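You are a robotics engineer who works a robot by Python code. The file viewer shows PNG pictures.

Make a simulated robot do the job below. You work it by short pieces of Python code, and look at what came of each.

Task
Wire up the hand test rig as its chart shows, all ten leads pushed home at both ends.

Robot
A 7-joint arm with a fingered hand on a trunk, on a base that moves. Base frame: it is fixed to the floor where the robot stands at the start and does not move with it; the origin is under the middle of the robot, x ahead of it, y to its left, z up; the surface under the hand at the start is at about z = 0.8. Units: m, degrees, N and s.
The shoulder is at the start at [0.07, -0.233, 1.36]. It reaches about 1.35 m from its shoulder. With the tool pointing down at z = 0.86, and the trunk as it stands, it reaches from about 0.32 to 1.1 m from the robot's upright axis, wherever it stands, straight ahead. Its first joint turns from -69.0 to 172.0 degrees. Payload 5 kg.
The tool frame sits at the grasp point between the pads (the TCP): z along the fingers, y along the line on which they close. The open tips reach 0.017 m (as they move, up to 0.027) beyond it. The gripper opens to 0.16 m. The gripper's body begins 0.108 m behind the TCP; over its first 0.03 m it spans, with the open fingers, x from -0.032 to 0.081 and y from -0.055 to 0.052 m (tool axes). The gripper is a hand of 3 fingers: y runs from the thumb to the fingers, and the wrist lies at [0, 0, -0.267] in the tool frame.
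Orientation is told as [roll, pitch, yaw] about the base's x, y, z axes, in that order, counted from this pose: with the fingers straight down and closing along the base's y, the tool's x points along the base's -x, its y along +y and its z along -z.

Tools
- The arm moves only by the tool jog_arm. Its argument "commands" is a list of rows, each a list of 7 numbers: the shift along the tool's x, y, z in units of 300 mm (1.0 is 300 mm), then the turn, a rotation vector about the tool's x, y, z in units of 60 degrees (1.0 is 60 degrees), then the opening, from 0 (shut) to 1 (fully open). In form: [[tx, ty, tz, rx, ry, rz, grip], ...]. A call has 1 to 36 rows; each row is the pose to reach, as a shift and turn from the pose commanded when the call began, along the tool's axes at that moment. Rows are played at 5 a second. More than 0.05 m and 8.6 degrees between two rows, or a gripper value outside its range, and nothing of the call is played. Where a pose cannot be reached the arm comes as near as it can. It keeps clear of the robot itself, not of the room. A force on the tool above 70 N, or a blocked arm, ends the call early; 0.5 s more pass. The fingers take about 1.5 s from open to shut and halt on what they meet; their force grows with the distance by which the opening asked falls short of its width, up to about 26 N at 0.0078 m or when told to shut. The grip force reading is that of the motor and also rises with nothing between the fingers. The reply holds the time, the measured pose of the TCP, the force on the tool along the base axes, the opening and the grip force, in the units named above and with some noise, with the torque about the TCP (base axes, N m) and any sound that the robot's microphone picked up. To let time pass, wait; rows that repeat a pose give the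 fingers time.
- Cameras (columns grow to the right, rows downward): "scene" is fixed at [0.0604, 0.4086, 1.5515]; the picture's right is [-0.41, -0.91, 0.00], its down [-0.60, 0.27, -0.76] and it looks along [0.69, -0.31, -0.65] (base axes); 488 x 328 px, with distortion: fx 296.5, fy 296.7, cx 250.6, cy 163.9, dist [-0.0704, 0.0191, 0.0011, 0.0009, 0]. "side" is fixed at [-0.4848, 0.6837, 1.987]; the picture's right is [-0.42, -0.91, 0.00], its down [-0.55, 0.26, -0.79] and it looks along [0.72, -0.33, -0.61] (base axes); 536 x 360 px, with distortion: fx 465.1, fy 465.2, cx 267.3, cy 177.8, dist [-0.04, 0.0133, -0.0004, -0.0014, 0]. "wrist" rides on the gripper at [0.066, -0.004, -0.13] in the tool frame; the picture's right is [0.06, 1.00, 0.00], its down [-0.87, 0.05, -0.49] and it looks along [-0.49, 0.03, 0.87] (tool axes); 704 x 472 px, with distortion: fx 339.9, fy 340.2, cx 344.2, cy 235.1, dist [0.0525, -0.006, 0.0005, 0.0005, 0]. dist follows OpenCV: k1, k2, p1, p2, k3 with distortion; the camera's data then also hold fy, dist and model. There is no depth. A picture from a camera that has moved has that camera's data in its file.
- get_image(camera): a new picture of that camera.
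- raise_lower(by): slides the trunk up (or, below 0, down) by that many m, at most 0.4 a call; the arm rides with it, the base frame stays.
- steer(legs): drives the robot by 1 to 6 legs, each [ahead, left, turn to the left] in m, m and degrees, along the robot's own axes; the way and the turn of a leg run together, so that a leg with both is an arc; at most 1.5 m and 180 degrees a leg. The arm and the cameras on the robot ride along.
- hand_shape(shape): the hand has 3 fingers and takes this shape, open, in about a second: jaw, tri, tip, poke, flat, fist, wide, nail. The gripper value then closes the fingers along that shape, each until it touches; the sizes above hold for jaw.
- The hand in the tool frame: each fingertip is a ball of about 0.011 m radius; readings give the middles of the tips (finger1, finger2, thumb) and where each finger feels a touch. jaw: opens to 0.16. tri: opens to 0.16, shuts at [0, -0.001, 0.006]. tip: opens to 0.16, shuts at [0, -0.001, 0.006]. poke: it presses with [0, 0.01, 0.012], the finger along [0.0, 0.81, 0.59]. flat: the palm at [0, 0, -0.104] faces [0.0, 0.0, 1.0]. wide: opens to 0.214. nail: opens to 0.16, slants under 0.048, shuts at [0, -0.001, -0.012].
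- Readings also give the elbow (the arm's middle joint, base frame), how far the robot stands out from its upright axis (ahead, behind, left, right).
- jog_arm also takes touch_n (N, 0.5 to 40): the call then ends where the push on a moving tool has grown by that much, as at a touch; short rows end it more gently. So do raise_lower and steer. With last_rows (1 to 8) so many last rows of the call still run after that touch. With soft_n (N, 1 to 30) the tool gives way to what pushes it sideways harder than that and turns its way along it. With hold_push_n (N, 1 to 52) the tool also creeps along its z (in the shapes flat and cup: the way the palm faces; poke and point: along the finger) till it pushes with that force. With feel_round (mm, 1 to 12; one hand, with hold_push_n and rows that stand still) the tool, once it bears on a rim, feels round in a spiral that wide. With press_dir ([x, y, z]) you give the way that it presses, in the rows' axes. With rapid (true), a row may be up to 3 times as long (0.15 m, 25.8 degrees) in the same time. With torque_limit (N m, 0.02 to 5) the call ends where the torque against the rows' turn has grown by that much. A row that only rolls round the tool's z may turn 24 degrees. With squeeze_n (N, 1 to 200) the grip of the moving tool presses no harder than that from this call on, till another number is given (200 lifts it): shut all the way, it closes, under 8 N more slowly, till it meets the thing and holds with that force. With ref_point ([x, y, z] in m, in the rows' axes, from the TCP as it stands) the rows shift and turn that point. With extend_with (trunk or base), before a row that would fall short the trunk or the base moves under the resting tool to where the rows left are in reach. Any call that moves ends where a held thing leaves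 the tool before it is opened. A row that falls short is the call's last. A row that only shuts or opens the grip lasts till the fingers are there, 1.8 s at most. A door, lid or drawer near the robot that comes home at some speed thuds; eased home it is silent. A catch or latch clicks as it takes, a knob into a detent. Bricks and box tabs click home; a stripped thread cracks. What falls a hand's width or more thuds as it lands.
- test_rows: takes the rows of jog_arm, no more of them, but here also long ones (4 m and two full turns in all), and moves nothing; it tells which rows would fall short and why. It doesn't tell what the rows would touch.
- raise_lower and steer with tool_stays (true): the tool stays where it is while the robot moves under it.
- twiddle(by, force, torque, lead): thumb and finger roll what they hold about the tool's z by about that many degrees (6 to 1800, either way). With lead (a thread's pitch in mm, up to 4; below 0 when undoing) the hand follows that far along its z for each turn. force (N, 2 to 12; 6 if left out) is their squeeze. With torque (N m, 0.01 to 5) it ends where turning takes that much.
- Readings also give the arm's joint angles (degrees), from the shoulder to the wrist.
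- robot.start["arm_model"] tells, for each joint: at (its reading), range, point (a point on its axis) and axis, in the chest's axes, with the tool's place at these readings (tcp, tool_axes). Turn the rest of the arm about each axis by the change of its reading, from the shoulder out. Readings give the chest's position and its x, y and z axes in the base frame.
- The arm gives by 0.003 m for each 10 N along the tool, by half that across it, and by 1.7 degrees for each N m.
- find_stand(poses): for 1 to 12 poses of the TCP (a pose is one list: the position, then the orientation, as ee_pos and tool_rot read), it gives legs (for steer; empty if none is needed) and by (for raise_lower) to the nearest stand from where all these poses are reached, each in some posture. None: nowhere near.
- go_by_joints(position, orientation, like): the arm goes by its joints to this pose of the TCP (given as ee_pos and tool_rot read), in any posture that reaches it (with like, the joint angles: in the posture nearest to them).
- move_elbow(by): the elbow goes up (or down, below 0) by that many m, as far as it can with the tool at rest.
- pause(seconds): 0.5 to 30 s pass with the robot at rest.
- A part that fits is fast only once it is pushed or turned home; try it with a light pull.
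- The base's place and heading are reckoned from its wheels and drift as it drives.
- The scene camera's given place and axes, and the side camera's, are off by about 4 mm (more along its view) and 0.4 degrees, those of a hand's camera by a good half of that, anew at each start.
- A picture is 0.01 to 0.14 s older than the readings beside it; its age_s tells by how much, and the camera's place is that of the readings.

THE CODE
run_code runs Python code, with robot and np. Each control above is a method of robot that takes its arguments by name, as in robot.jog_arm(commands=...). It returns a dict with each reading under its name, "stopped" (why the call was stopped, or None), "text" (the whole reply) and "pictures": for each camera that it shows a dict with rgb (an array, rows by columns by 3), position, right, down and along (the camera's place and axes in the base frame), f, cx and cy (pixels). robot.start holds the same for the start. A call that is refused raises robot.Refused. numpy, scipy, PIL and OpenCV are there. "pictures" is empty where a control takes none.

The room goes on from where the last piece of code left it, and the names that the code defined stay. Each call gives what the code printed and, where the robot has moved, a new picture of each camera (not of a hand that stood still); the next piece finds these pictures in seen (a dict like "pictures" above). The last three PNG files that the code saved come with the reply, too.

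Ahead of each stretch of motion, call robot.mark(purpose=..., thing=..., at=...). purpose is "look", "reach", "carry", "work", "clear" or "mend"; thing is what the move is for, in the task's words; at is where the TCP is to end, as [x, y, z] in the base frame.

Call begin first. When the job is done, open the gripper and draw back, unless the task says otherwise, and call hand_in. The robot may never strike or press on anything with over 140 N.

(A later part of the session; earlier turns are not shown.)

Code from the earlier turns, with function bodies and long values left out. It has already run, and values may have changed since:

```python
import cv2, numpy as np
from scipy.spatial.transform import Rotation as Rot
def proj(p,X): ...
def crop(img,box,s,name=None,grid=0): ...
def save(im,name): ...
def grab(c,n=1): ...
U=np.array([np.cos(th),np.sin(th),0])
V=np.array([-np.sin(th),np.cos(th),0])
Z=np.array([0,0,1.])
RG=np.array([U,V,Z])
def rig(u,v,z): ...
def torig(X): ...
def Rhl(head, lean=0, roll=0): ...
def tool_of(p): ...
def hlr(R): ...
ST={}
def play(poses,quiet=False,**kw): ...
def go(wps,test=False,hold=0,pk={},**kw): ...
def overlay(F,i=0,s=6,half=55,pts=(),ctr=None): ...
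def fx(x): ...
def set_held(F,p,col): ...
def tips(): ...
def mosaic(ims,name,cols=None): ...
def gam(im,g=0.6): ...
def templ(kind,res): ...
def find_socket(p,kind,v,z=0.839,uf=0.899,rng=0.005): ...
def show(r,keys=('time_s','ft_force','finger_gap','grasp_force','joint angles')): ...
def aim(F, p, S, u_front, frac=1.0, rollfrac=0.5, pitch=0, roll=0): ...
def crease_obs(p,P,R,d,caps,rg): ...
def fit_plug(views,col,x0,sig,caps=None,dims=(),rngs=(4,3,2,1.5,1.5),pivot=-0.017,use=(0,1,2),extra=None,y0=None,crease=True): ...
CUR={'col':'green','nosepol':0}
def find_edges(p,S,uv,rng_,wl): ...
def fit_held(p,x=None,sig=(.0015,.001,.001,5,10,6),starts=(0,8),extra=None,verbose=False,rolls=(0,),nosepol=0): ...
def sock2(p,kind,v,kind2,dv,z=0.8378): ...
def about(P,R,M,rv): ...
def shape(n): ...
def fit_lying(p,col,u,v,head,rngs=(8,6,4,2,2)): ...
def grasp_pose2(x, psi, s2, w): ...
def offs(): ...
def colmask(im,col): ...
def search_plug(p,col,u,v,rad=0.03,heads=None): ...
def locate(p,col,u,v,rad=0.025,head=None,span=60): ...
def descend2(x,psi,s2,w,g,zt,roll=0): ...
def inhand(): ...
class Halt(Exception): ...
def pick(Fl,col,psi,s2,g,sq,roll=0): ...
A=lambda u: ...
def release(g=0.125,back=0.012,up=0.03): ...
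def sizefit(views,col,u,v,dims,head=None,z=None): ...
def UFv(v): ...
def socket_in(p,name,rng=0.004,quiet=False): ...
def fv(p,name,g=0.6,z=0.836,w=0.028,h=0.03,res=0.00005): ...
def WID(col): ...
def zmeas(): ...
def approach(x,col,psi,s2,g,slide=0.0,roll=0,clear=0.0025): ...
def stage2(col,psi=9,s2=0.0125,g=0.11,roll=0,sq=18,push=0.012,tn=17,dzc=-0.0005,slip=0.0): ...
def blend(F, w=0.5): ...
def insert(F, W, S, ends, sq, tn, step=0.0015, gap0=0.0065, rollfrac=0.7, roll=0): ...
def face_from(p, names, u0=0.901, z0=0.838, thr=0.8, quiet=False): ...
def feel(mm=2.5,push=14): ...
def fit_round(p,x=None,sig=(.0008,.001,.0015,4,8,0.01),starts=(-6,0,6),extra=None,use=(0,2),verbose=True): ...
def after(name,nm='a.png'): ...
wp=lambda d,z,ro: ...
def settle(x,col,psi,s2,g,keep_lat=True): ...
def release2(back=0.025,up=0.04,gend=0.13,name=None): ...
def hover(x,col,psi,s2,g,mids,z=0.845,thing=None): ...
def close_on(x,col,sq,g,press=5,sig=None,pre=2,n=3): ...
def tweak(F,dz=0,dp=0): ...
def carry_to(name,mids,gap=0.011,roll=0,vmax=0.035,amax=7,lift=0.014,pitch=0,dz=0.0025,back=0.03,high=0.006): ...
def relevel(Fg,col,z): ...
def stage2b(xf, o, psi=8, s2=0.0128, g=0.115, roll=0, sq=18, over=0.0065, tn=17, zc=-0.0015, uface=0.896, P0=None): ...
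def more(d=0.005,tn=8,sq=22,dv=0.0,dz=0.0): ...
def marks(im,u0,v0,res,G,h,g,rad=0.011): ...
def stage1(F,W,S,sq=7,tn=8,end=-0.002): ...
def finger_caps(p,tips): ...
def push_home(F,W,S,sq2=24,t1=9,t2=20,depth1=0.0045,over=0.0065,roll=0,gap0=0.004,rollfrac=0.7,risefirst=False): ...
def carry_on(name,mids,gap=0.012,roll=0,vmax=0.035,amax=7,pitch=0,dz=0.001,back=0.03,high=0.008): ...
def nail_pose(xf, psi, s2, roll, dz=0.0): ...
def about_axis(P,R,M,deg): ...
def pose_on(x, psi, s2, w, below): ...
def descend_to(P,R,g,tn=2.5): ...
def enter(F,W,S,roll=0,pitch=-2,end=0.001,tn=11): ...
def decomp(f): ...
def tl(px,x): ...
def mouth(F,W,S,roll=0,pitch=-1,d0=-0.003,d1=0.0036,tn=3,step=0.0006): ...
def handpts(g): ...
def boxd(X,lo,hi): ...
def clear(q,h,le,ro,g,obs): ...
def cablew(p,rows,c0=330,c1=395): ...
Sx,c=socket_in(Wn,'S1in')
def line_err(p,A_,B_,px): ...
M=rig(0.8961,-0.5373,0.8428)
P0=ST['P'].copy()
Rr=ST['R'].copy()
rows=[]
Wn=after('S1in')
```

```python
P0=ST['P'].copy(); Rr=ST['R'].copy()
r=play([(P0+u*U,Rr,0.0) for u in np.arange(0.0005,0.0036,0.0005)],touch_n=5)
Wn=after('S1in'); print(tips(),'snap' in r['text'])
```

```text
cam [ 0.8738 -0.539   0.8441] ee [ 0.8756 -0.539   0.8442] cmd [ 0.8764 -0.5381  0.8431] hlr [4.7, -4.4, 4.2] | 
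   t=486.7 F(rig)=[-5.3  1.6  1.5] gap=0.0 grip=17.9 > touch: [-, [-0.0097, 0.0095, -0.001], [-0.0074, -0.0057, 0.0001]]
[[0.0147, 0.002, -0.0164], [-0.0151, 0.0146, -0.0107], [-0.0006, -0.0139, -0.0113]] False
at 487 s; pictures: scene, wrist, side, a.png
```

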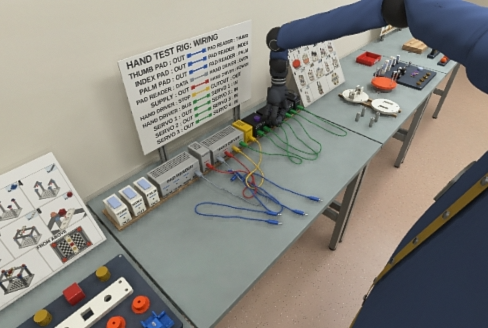

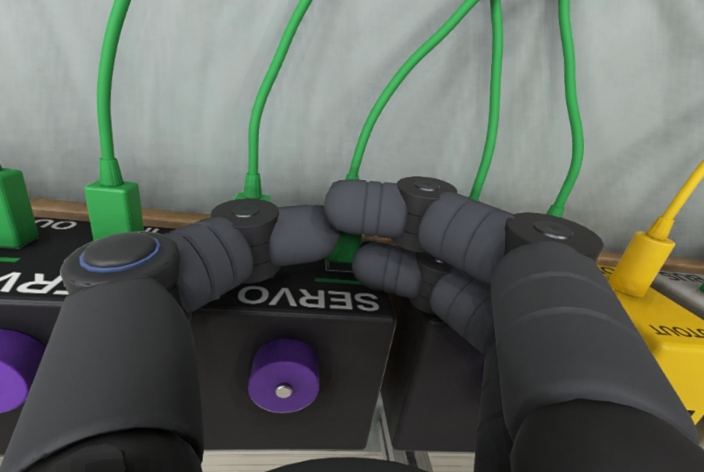

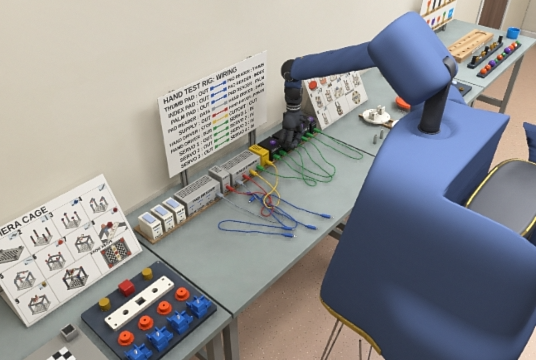

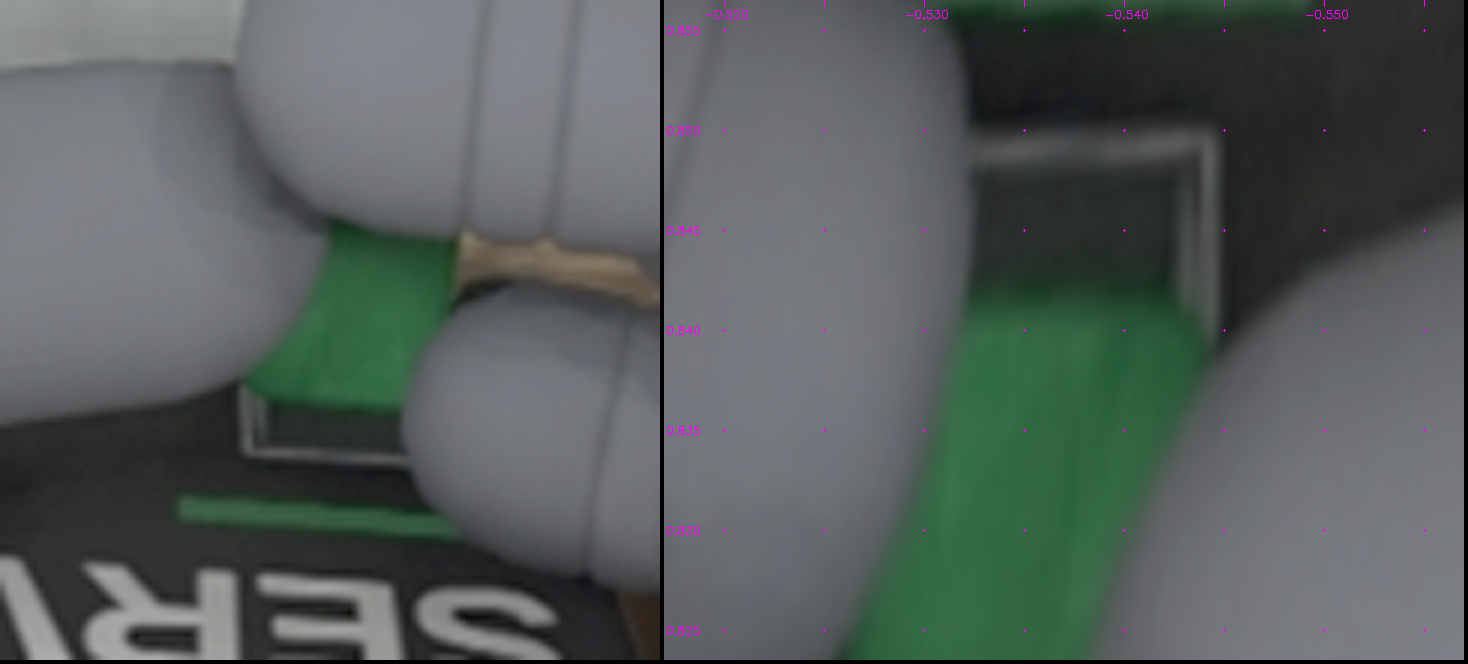

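```python
o=np.array([0.0005,0.0005,-0.0007])
Pg,Rg=pose_on([0.8922,-0.5372,0.8428,0,2.5,-2.5],7,0.0108,0.014,0.0028)
print(torig(Pg),hlr(Rg))
robot.mark(purpose='mend',thing='regrip the green plug in its socket',at=[float(a) for a in Pg])
P0=ST['P']-0.0014*U; Rr=ST['R'].copy(); P1=Pg+RG.T@o+0.003*Z
from scipy.spatial.transform import Slerp
sl=Slerp([0,1],Rot.from_matrix([Rr,Rg]))
rows=[(P0,Rr,0.0),(P0,Rr,0.08),(P0+0.001*Z,Rr,0.115)]+[(P0+(P1-P0)*t+0.001*Z*(1-t),sl(t).as_matrix(),0.115) for t in (0.35,0.7,1)]
r=play(rows)
W=grab('wrist',8)
Sx,c=socket_in(W,'S1in')
CUR['col']='green';CUR['nosepol']=1; res=[]
for pt in (0,4,8):
    Fq=fit_plug([W],'green',[0.8922,Sx[1],Sx[2]-0.0003,0,pt,0],[0.002,0.0006,0.0004,5,6,4],caps=[finger_caps(W,tips())],rngs=(4,3,2,2),pivot=0.005,extra=lambda X: torig(X)[:,0]<0.8945)
    print(fx(Fq['x']),round(Fq['score'],2),Fq['n']); res.append(Fq)
CUR['nosepol']=0
Fb=max(res,key=lambda F:F['score']*F['n']); save(gam(overlay(Fb),0.6),'o.png')
```

```text
[ 0.86853254 -0.53814134  0.83900246] [ 7.    2.18 -2.79]
cam [ 0.8697 -0.538   0.8417] ee [ 0.8693 -0.5383  0.8423] cmd [ 0.869  -0.5376  0.8413] hlr [6.9, 2.3, -3.0] | 
   t=489.1 F(rig)=[-0.2  0.4  0.4] gap=0.0196 grip=0.0 
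socket S1in [ 0.8976 -0.5371  0.8422] in plane [ 0.8961 -0.5372  0.8441] match 0.46
[0.8936, -0.5373, 0.842, 0.4, -0.0, 0.4] 0.77 141
[0.8934, -0.5373, 0.8422, 0.4, -0.1, 0.3] 0.77 141
[0.8949, -0.5372, 0.8418, -0.2, 13.4, 1.4] 0.4 146
at 489 s; pictures: scene, wrist, side, o.png
```

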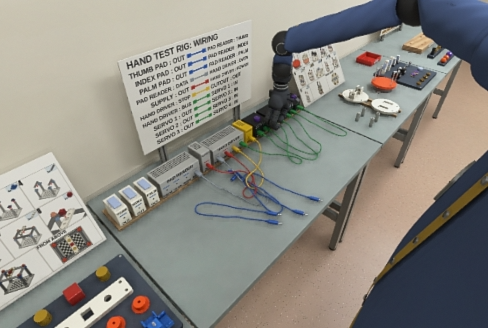

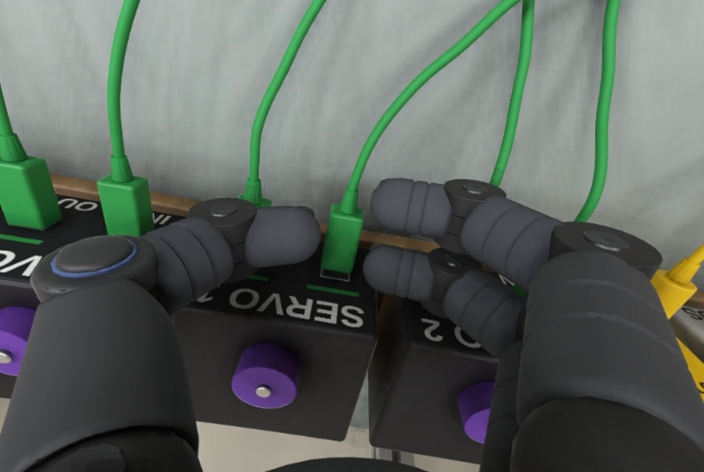

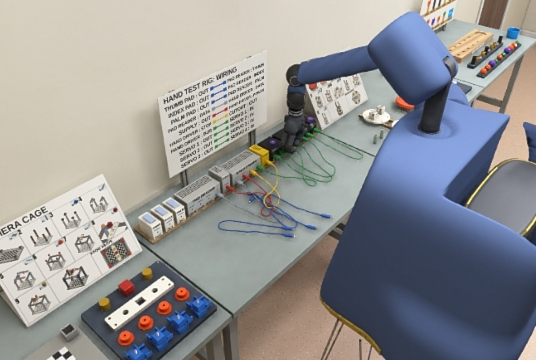

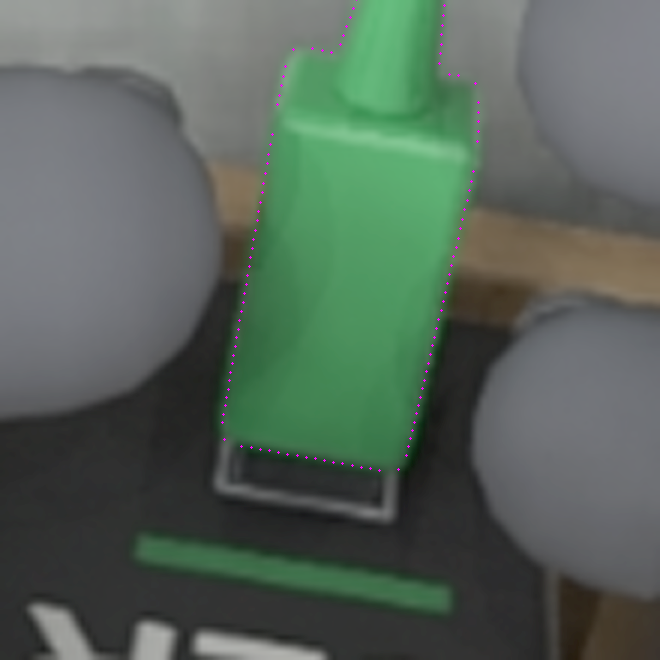

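```python
Pg,Rg=pose_on([0.8935,-0.5373,0.8421,0.3,1.5,-3],7,0.0110,0.014,0.0032)
print(torig(Pg),hlr(Rg))
P1=Pg+(ST['P']-tool_of(W)[0]); P0=ST['P'].copy()
r=play([(P0+(P1-P0)*t,Rg,0.10) for t in (0.4,0.7,1)],touch_n=3)
r=play([(ST['P'],ST['R'],0.0)]*4,squeeze_n=18)
Wn=after('S1in'); print(tips())
```

```text
[ 0.86958567 -0.53841156  0.83831986] [ 7.29  1.12 -3.16]
cam [ 0.8685 -0.538   0.8393] ee [ 0.8696 -0.5386  0.8395] cmd [ 0.8689 -0.538   0.8379] hlr [6.9, 0.9, -3.1] | 
   t=490.0 F(rig)=[ 0.1 -0.4  2.7] gap=0.0153 grip=0.1 > touch: [-, [-0.0156, 0.0458, -0.0077], -]
cam [ 0.8688 -0.5393  0.8396] ee [ 0.8699 -0.5387  0.8383] cmd [ 0.8689 -0.538   0.8379] hlr [7.0, 1.0, -3.2] | 
   t=491.6 F(rig)=[-1.  -0.5  2. ] gap=0.006 grip=4.8 > mean force: [-0.56, -0.13, 1.42] > touch: [[0.0082, 0.0039, -0.0025], [-0.0125, 0.0071, -0.0063], [-0.0047, -0.008, -0.0046]]
[[0.0147, 0.0126, -0.0121], [-0.0153, 0.0132, -0.0111], [0.0003, -0.0157, -0.0125]]
at 492 s; pictures: scene, wrist, side, a.png
```

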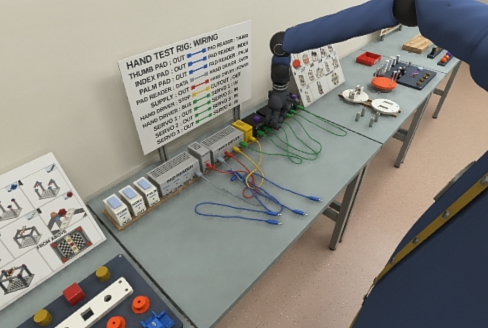

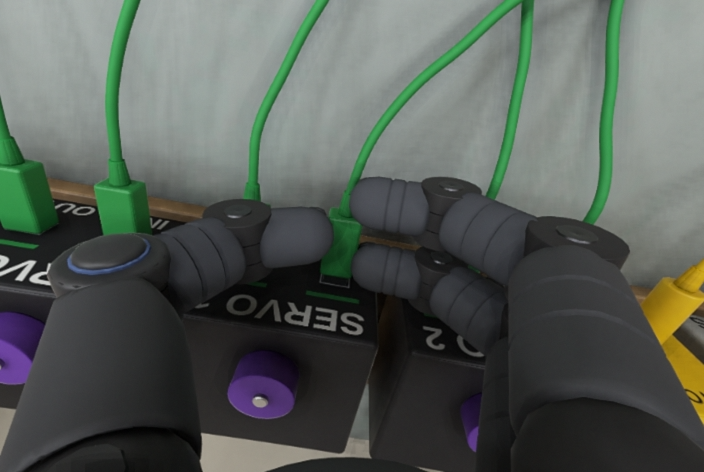

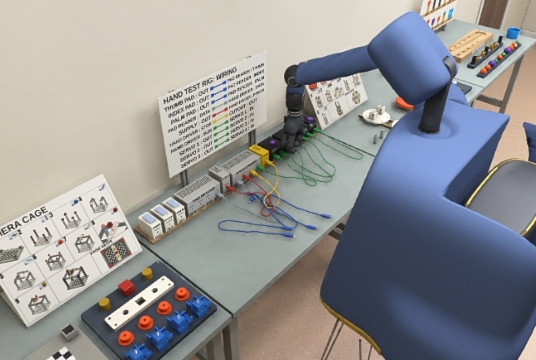

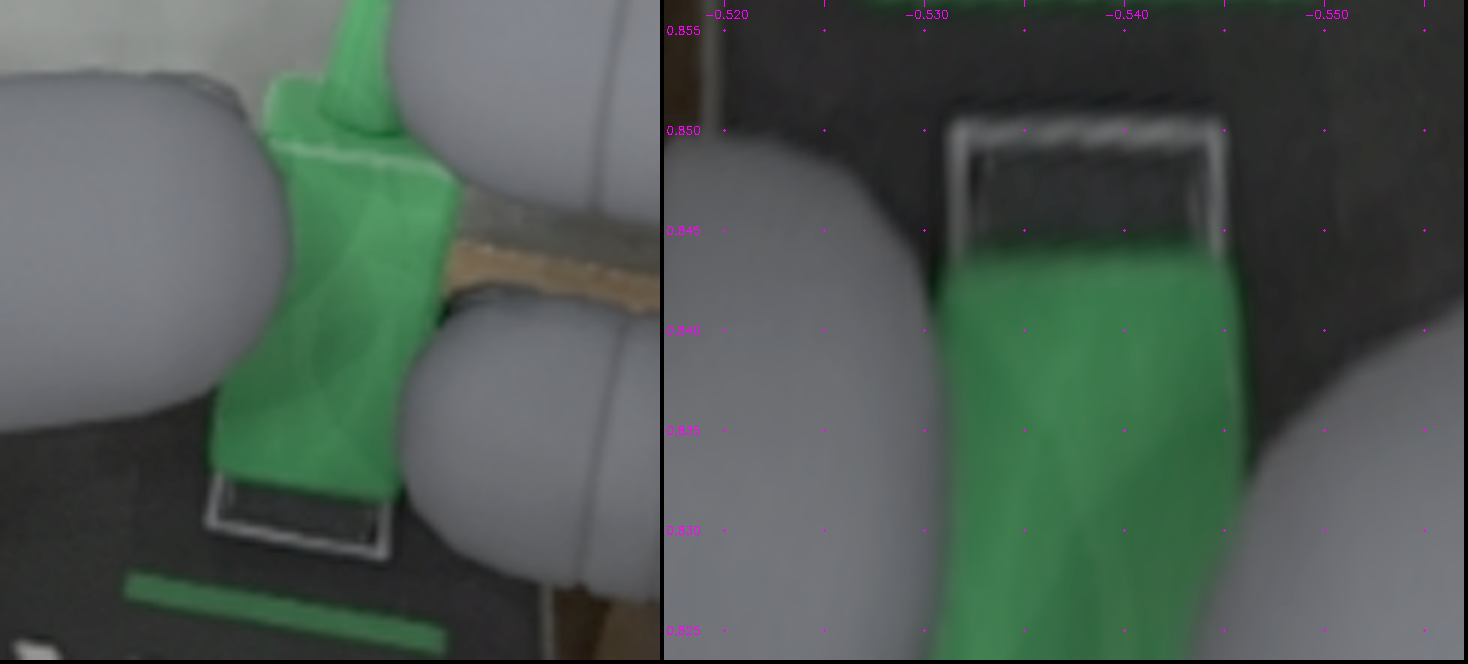

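```python
robot.mark(purpose='work',thing='push the green plug home',at=[float(a) for a in ST['P']+0.005*U])
r=more(0.009,14,18)
print(ST['snap'])
Wn=after('S1in'); print(tips())
```

```text
cam [ 0.8732 -0.5401  0.8382] ee [ 0.8733 -0.5392  0.8391] cmd [ 0.8779 -0.538   0.8379] hlr [6.9, 0.9, -3.2] | 
   t=493.7 F(rig)=[-11.3   0.1   4.2] gap=0.0025 grip=17.2 > touch: [[0.0088, -0.003, -0.0044], [-0.0096, 0.0081, -0.0032], [-0.0075, -0.0065, -0.0033]]
False
[[0.0153, 0.0051, -0.0139], [-0.0152, 0.0145, -0.011], [-0.0005, -0.0145, -0.0131]]
at 494 s; pictures: scene, wrist, side, a.png
```

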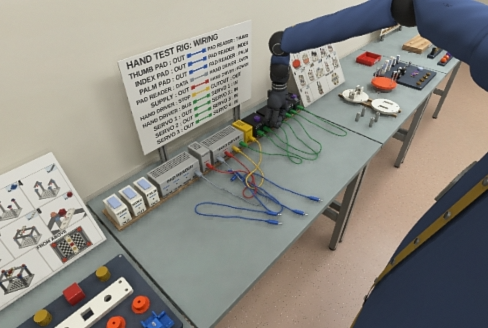

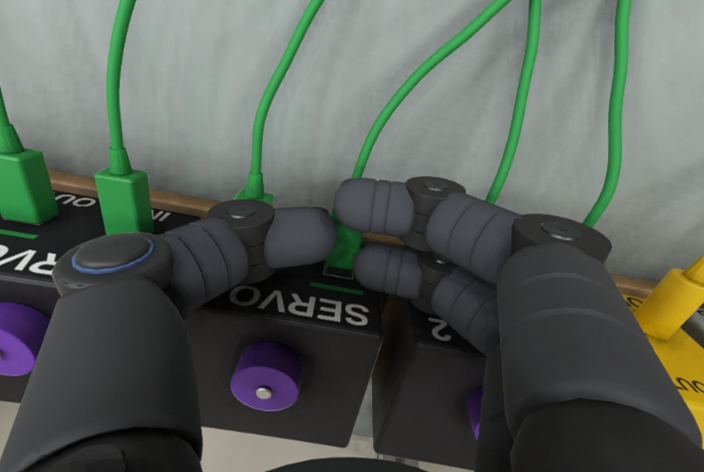

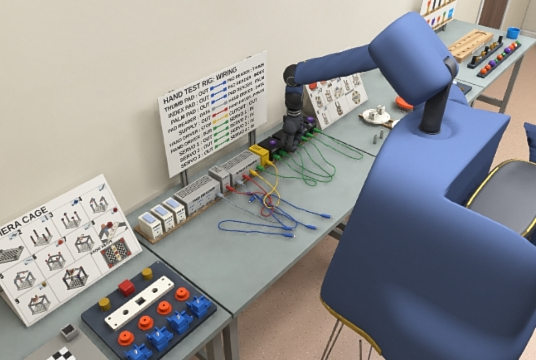

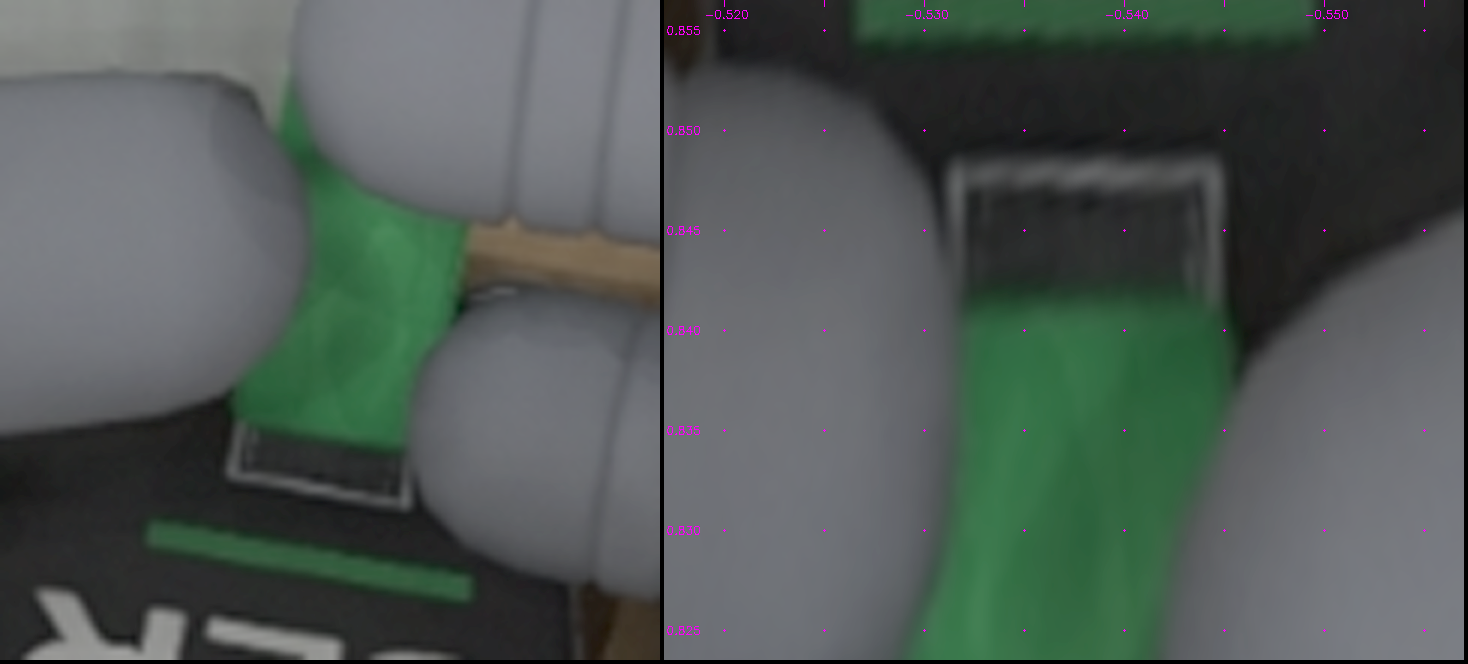

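```python
decomp(stage2b); decomp(shape); decomp(release); decomp(stage2)
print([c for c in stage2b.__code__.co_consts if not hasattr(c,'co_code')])
```

```text
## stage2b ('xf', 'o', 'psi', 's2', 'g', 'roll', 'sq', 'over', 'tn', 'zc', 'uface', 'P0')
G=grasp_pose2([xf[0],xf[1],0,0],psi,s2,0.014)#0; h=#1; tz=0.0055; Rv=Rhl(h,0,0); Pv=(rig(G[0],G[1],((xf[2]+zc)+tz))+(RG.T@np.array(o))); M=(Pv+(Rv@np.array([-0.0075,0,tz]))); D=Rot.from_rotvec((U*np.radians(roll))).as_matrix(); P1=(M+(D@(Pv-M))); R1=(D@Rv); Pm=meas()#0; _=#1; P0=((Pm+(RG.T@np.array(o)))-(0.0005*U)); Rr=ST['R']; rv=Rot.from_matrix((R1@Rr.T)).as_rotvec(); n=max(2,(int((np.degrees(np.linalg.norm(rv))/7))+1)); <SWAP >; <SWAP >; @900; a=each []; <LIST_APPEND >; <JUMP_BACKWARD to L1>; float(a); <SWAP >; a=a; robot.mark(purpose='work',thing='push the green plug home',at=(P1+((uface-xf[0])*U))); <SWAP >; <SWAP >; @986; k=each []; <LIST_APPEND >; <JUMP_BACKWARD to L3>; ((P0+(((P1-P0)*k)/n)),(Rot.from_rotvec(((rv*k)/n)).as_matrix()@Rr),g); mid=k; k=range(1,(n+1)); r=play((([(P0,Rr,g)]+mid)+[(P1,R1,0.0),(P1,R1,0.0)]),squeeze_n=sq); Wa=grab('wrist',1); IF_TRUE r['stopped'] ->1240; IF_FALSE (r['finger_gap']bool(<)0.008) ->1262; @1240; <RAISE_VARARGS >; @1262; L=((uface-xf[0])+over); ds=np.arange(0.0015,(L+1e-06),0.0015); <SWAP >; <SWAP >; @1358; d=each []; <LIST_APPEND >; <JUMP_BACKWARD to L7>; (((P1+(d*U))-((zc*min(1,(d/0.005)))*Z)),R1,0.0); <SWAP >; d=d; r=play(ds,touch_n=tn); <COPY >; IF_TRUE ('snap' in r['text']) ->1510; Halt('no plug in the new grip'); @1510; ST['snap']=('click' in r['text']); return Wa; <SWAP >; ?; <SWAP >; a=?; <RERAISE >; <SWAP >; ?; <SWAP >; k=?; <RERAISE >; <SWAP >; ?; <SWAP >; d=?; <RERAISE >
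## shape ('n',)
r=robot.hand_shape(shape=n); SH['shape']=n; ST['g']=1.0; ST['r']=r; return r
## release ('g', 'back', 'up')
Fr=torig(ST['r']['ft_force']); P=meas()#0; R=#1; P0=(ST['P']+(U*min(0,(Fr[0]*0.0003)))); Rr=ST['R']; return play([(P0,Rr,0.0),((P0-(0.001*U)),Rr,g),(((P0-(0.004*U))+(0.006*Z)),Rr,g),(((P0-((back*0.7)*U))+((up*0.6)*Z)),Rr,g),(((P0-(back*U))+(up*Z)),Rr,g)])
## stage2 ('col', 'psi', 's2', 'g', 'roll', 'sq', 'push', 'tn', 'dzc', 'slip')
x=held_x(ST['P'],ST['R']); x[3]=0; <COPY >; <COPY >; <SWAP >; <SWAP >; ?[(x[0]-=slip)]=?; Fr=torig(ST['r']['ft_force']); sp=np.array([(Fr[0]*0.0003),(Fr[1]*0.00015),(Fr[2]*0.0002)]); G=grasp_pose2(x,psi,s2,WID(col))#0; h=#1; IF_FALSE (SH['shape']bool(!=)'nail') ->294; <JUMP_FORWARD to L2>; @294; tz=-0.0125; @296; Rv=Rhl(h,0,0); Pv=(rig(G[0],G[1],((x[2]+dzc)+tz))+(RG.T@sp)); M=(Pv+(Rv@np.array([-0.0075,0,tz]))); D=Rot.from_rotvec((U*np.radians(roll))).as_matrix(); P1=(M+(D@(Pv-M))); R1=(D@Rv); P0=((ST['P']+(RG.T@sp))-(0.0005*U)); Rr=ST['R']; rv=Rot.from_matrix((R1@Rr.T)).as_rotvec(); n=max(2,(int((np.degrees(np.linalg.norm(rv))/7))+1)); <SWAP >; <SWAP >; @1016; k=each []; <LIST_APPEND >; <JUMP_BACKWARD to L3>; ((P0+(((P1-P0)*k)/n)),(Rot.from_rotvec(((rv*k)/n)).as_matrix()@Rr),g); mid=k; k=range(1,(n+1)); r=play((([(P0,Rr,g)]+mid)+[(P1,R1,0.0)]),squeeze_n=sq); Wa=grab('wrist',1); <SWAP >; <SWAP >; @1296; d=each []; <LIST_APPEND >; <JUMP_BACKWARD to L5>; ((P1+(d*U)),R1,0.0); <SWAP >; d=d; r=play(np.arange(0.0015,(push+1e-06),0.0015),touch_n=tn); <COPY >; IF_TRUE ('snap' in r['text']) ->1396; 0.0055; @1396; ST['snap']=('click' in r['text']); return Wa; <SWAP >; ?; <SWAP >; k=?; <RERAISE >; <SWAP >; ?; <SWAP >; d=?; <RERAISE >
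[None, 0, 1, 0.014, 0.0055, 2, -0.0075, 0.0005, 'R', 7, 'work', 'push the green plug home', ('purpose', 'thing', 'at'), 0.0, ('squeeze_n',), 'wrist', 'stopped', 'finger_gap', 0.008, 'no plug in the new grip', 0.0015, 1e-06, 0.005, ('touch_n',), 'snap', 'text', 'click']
at 494 s; pictures: none, as the robot has not moved
```

```python
O=RG.T@np.array([0.0003,0.0005,-0.0008])
P0=ST['P']-0.0038*U+0.0005*Z; Rr=ST['R'].copy()
P1=rig(0.8722,-0.5391,0.8389)+O; Rg=Rhl(7,12,-3)
robot.mark(purpose='mend',thing='regrip the green plug in its socket',at=[float(a) for a in P1])
sl=Slerp([0,1],Rot.from_matrix([Rr,Rg]))
rows=[(P0,Rr,0.0),(P0,Rr,0.07),(P0+0.0005*Z,Rr,0.105),(P1+0.0015*Z,sl(0.5).as_matrix(),0.105),(P1+0.0005*Z,Rg,0.105),(P1,Rg,0.105)]
r=play(rows)
W=grab('wrist',6)
Sx,c=socket_in(W,'S1in')
CUR['col']='green';CUR['nosepol']=1
Fq=fit_plug([W],'green',[0.8935,Sx[1],Sx[2],0,0,0],[0.002,0.0006,0.0004,3,3,3],caps=[finger_caps(W,tips())],rngs=(4,3,2,2),pivot=0.005,extra=lambda X: torig(X)[:,0]<0.8945)
CUR['nosepol']=0
print(fx(Fq['x']),round(Fq['score'],2),Fq['n']); set_held(Fq,W,'green'); print(inhand())
save(gam(overlay(Fq),0.6),'o.png')
```

```text
cam [ 0.8723 -0.5381  0.8398] ee [ 0.8722 -0.5372  0.8387] cmd [ 0.8725 -0.5386  0.8381] hlr [6.9, 11.7, -3.3] | 
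   t=496.0 F(rig)=[ 0.4 -0.6  2.1] gap=0.0172 grip=0.0 > touch: [-, -, [0.0015, -0.0331, -0.0056]]
socket S1in [ 0.897  -0.5367  0.8428] in plane [ 0.8961 -0.5368  0.8437] match 0.33
[0.893, -0.5368, 0.8426, 0.3, 1.6, -1.6] 0.88 139
[[-39.7, 15.9, 6.0], [-10.1, 19.2, 12.4], [-21.4, -21.0, 10.4]]
at 496 s; pictures: scene, wrist, side, o.png
```

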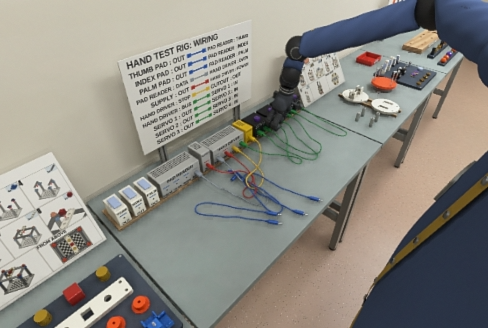

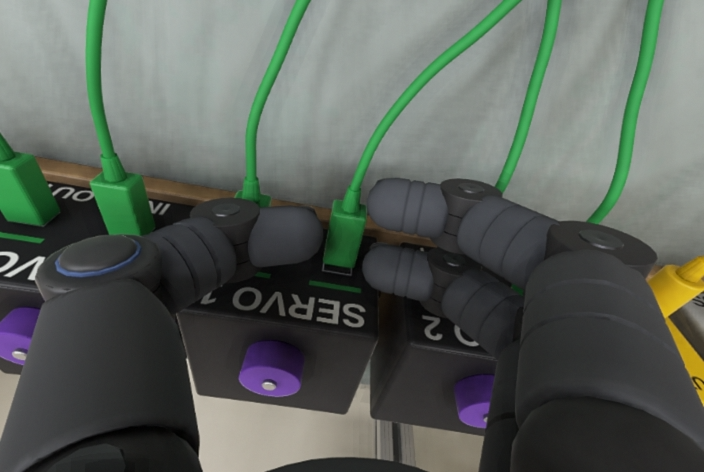

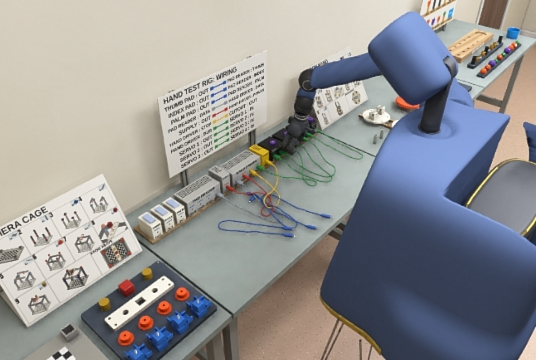

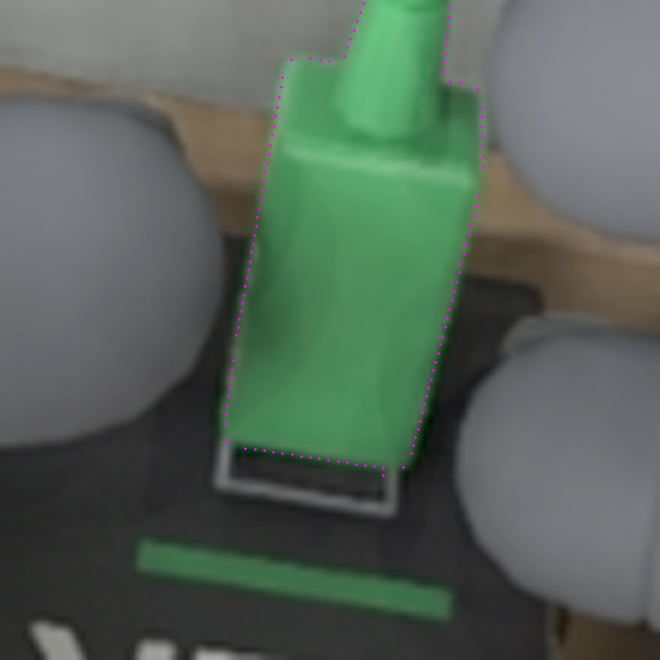

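```python
ST['P']=ST['P']; P1=ST['P']+0.0004*Z
r=play([(P1,ST['R'],0.0)]*4,squeeze_n=18)
print(tips(),inhand())
if tips()[0][1]>0.008:
    robot.mark(purpose='work',thing='push the green plug home',at=[float(a) for a in ST['P']+0.005*U])
    r=more(0.009,16,18); print(ST['snap'])
Wn=after('S1in'); print(tips())
```

```text
cam [ 0.8721 -0.5399  0.8385] ee [ 0.8723 -0.5388  0.8384] cmd [ 0.8725 -0.5386  0.8385] hlr [6.8, 11.8, -3.2] | 
   t=497.7 F(rig)=[-1.4  0.7  2.2] gap=0.0056 grip=17.9 > mean force: [-1.26, -0.32, 1.3] > touch: [[0.0083, 0.0048, -0.0016], [-0.0089, 0.0087, -0.0024], [-0.006, -0.0061, -0.0025]]
[[0.0152, 0.0112, -0.0117], [-0.015, 0.0159, -0.0124], [-0.0005, -0.0154, -0.0122]] [[-38.9, 8.4, 6.2], [-10.0, 16.4, 12.2], [-20.8, -16.3, 10.2]]
cam [ 0.8759 -0.5409  0.8393] ee [ 0.8757 -0.5398  0.8398] cmd [ 0.8815 -0.5386  0.8385] hlr [6.8, 11.7, -3.3] | 
   t=500.0 F(rig)=[-14.9  -2.9   3.4] gap=0.0038 grip=18.0 > touch: [[0.0087, -0.0046, -0.0073], [-0.0088, 0.0094, -0.0013], [-0.0062, -0.0058, -0.0035]]
False
[[0.015, 0.0054, -0.0159], [-0.0148, 0.0163, -0.011], [-0.0001, -0.0142, -0.0129]]
at 500 s; pictures: scene, wrist, side, a.png
```

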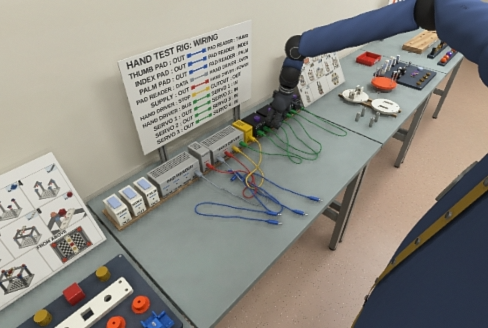

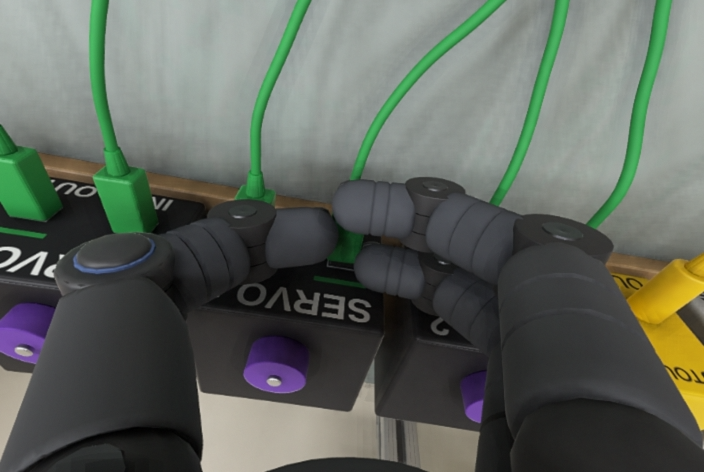

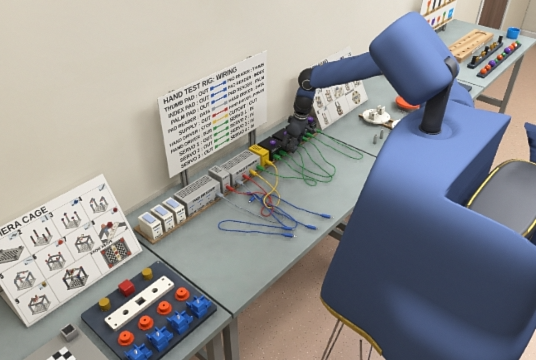

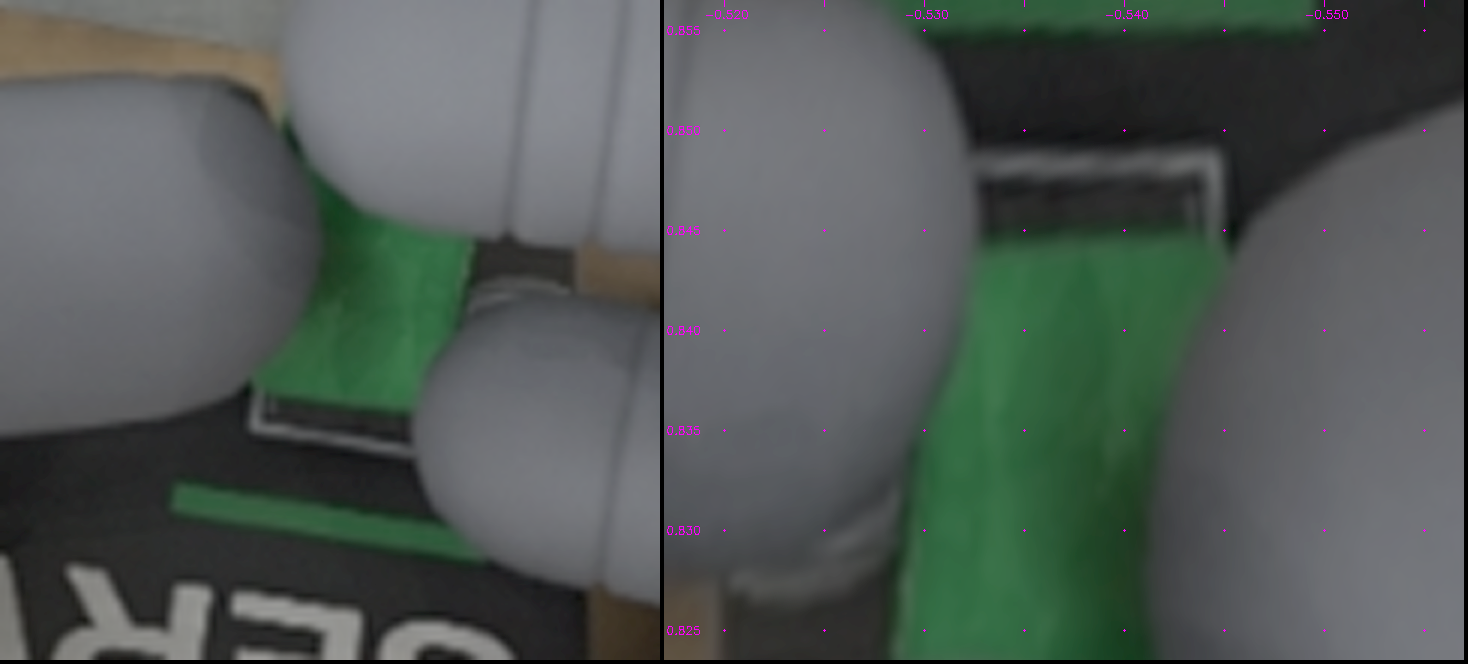

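```python
robot.mark(purpose='mend',thing='change to a fingertip pinch to push the green plug home',at=[float(a) for a in rig(0.85,-0.5385,0.885)])
P0=ST['P']-0.0055*U+0.0008*Z-0.001*V; Rr=ST['R'].copy(); Rn=Rhl(8,0,0); sl=Slerp([0,1],Rot.from_matrix([Rr,Rn]))
rows=[(P0,Rr,0.0),(P0+0.0005*Z,Rr,0.07),(P0+0.002*Z,Rr,0.105),(P0+0.008*Z-0.002*U,Rr,0.12),(P0+0.024*Z-0.010*U,sl(0.35).as_matrix(),0.12),(P0+0.042*Z-0.022*U,sl(0.7).as_matrix(),0.12),(P0+0.052*Z-0.028*U,Rn,0.12)]
play(rows,quiet=True); ST['h']=8
shape('tip')
G,h=grasp_pose2([0.893,-0.537,0,0],8,0.0128,0.014)
print(G,h)
r=go([[0.856,G[1],0.882,8,0,0,0.35],[G[0]-0.001,G[1],0.876,8,0,0,0.12],[G[0],G[1],0.864,8,0,0,0.115]],pk=dict(vmax=0.012,ease=(0,1)),hold=1)
W=grab('wrist',6)
Sx,c=socket_in(W,'S1in')
CUR['col']='green';CUR['nosepol']=1
Fq=fit_plug([W],'green',[0.893,Sx[1],Sx[2],0,0,0],[0.002,0.0006,0.0004,3,3,3],caps=[finger_caps(W,tips())],rngs=(4,3,2,2),pivot=0.005,extra=lambda X: torig(X)[:,0]<0.8945)
CUR['nosepol']=0
print(fx(Fq['x']),round(Fq['score'],2),Fq['n']); set_held(Fq,W,'green'); print(inhand(),tips())
save(gam(overlay(Fq),0.6),'o.png')
```

```text
[ 0.86747714 -0.53795158] 8
cam [ 0.8674 -0.5382  0.8648] ee [ 0.8676 -0.5389  0.8644] cmd [ 0.8675 -0.538   0.864 ] hlr [7.7, -0.2, 0.1] | 
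   t=505.8 F(rig)=[ 0.4  0.7 -0.1] gap=0.0285 grip=3.2 
socket S1in [ 0.898  -0.5373  0.8429] in plane [ 0.8961 -0.5376  0.8459] match 0.53
[0.8944, -0.5371, 0.8427, 0.2, 1.2, -0.6] 0.86 129
[[-44.2, 19.6, 16.5], [-15.4, 22.5, 16.0], [-22.5, -31.5, 16.2]] [[0.0146, 0.0229, 0.0068], [-0.0143, 0.022, 0.0067], [-0.0002, -0.0306, 0.0059]]
at 506 s; pictures: scene, wrist, side, o.png
```

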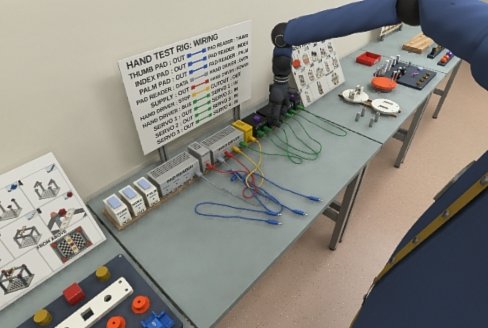

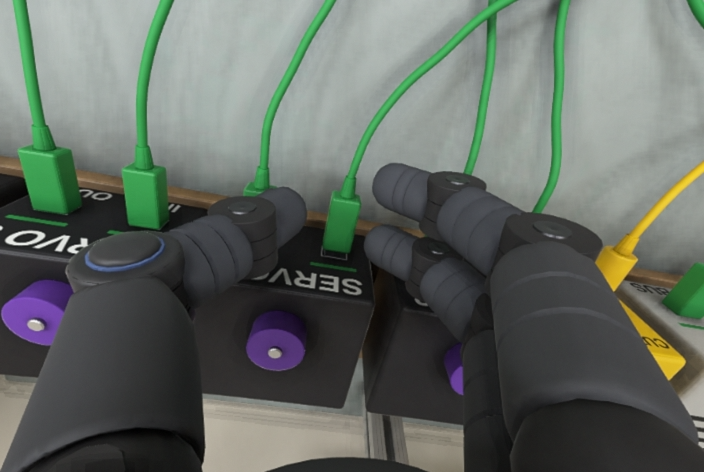

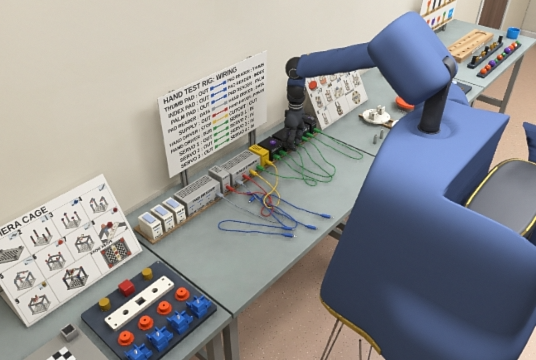

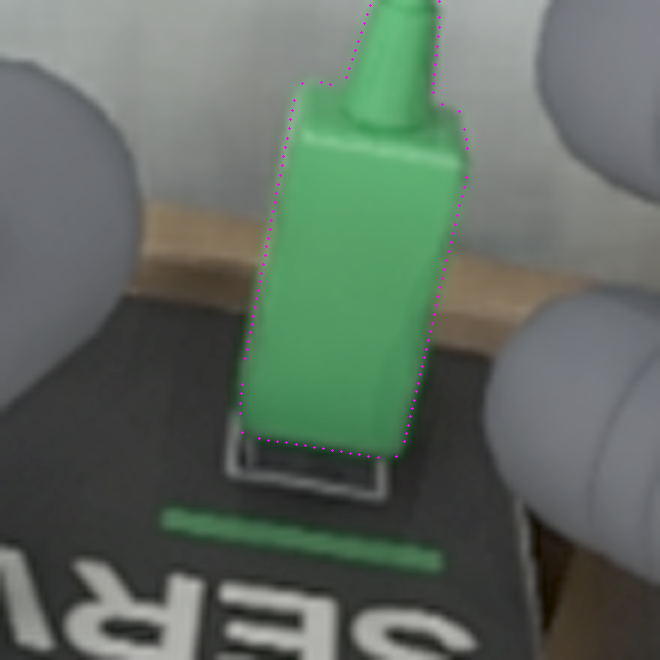

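```python
G,h=grasp_pose2([0.8942,-0.5371,0,0],8,0.0125,0.014)
O=ST['P']-tool_of(W)[0]
P1=rig(G[0],G[1],0.8475)+O; Rg=Rhl(8,0,0); P0=ST['P'].copy()
r=play([(P0+(P1-P0)*t,Rg,0.115) for t in (0.1,0.3,0.55,0.8,1)],touch_n=3)
print(tips())
if not r['stopped']:
    r=play([(P1,Rg,0.0)]*3,squeeze_n=18)
    Wn=after('S1in'); print(tips())
```

```text
cam [ 0.8701 -0.5375  0.8479] ee [ 0.8698 -0.5376  0.8467] cmd [ 0.869  -0.5378  0.8467] hlr [7.8, -0.2, 0.0] | 
   t=507.3 F(rig)=[0.1 0.4 1.7] gap=0.0179 grip=0.1 > touch: [-, -, [0.0007, -0.0346, 0.002]]
[[0.0152, 0.0202, 0.0064], [-0.0151, 0.0204, 0.0058], [0.0006, -0.0206, 0.0052]]
cam [ 0.8698 -0.538   0.8464] ee [ 0.8699 -0.5372  0.8448] cmd [ 0.869  -0.5378  0.8467] hlr [7.8, -0.3, 0.1] | 
   t=508.4 F(rig)=[ 0.2 -0.4 -0.2] gap=0.0076 grip=17.6 > mean force: [-0.5, -0.04, 0.51] > touch: [[0.0136, 0.005, 0.0068], [-0.0133, 0.0068, 0.0055], [-0.0007, -0.0069, 0.0047]]
[[0.0151, 0.0127, 0.0054], [-0.0151, 0.0152, 0.0066], [-0.0003, -0.0162, 0.0051]]
at 509 s; pictures: scene, wrist, side, a.png
```

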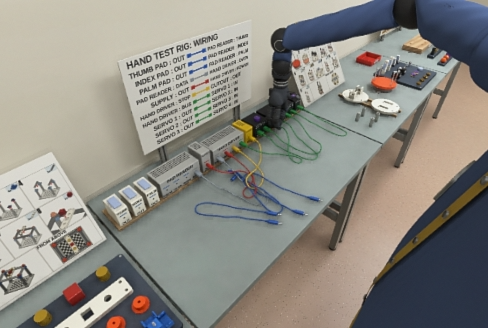

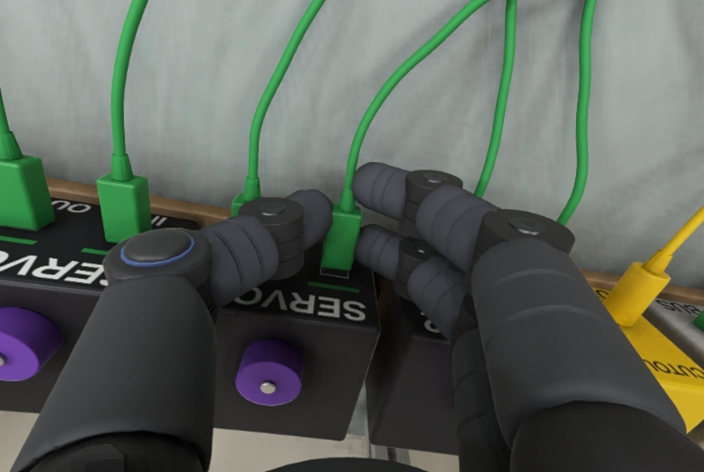

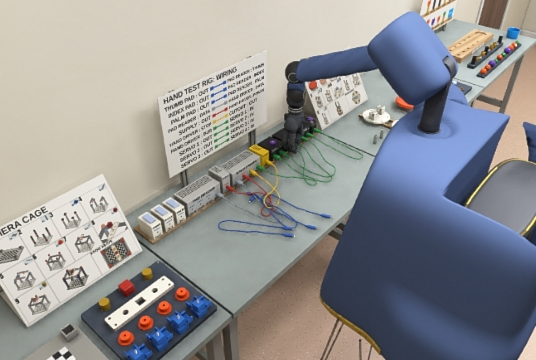

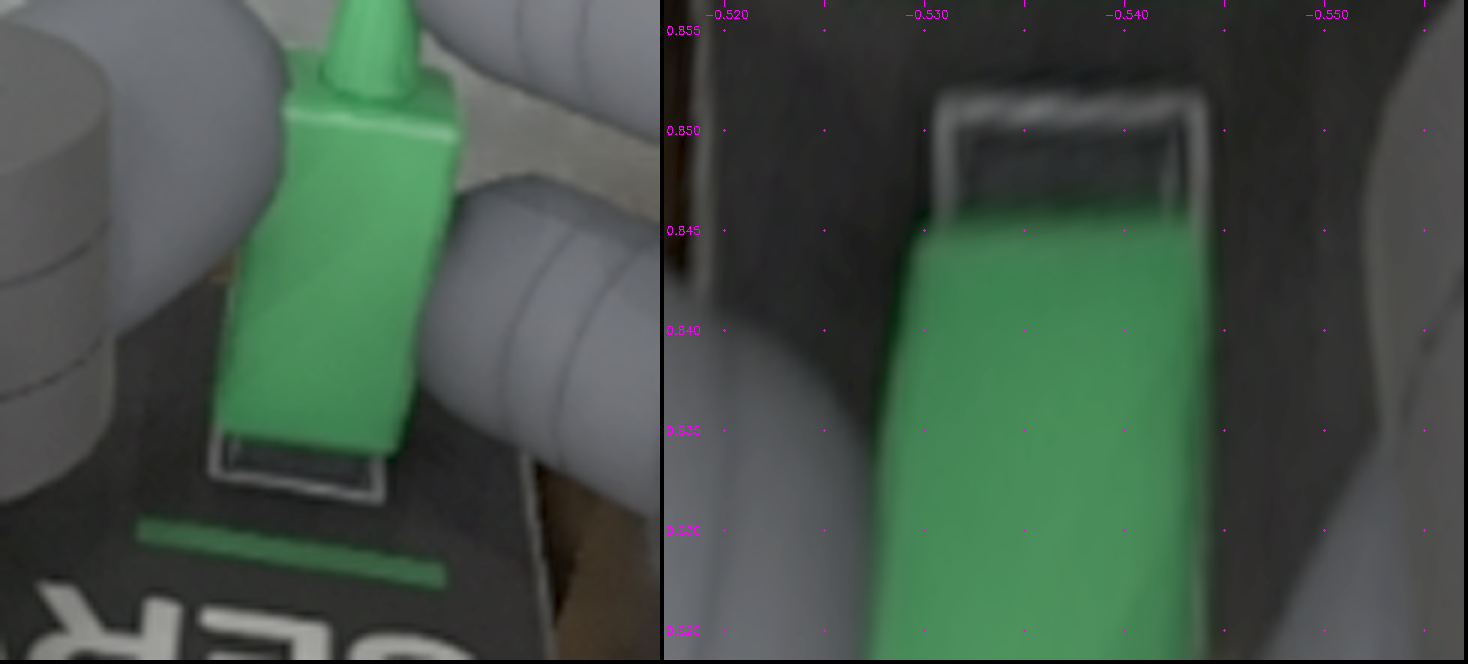

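```python
robot.mark(purpose='work',thing='push the green plug home',at=[float(a) for a in ST['P']+0.004*U])
r=more(0.011,20,20,dz=0.001); print(ST['snap'])
Wn=after('S1in'); print(tips())
```

```text
cam [ 0.8733 -0.5398  0.8483] ee [ 0.8741 -0.5385  0.8466] cmd [ 0.88   -0.5378  0.8477] hlr [7.8, -0.6, 0.1] | 
   t=511.0 F(rig)=[-17.5   1.6   0.1] gap=0.0077 grip=20.0 > touch: [[0.0142, 0.0051, 0.0068], [-0.0148, 0.0072, 0.0057], [-0.0009, -0.0064, 0.0054]] > heard: snap
True
[[0.0145, 0.0127, 0.0071], [-0.0151, 0.0152, 0.0066], [0.0005, -0.0147, 0.004]]
at 511 s; pictures: scene, wrist, side, a.png
```

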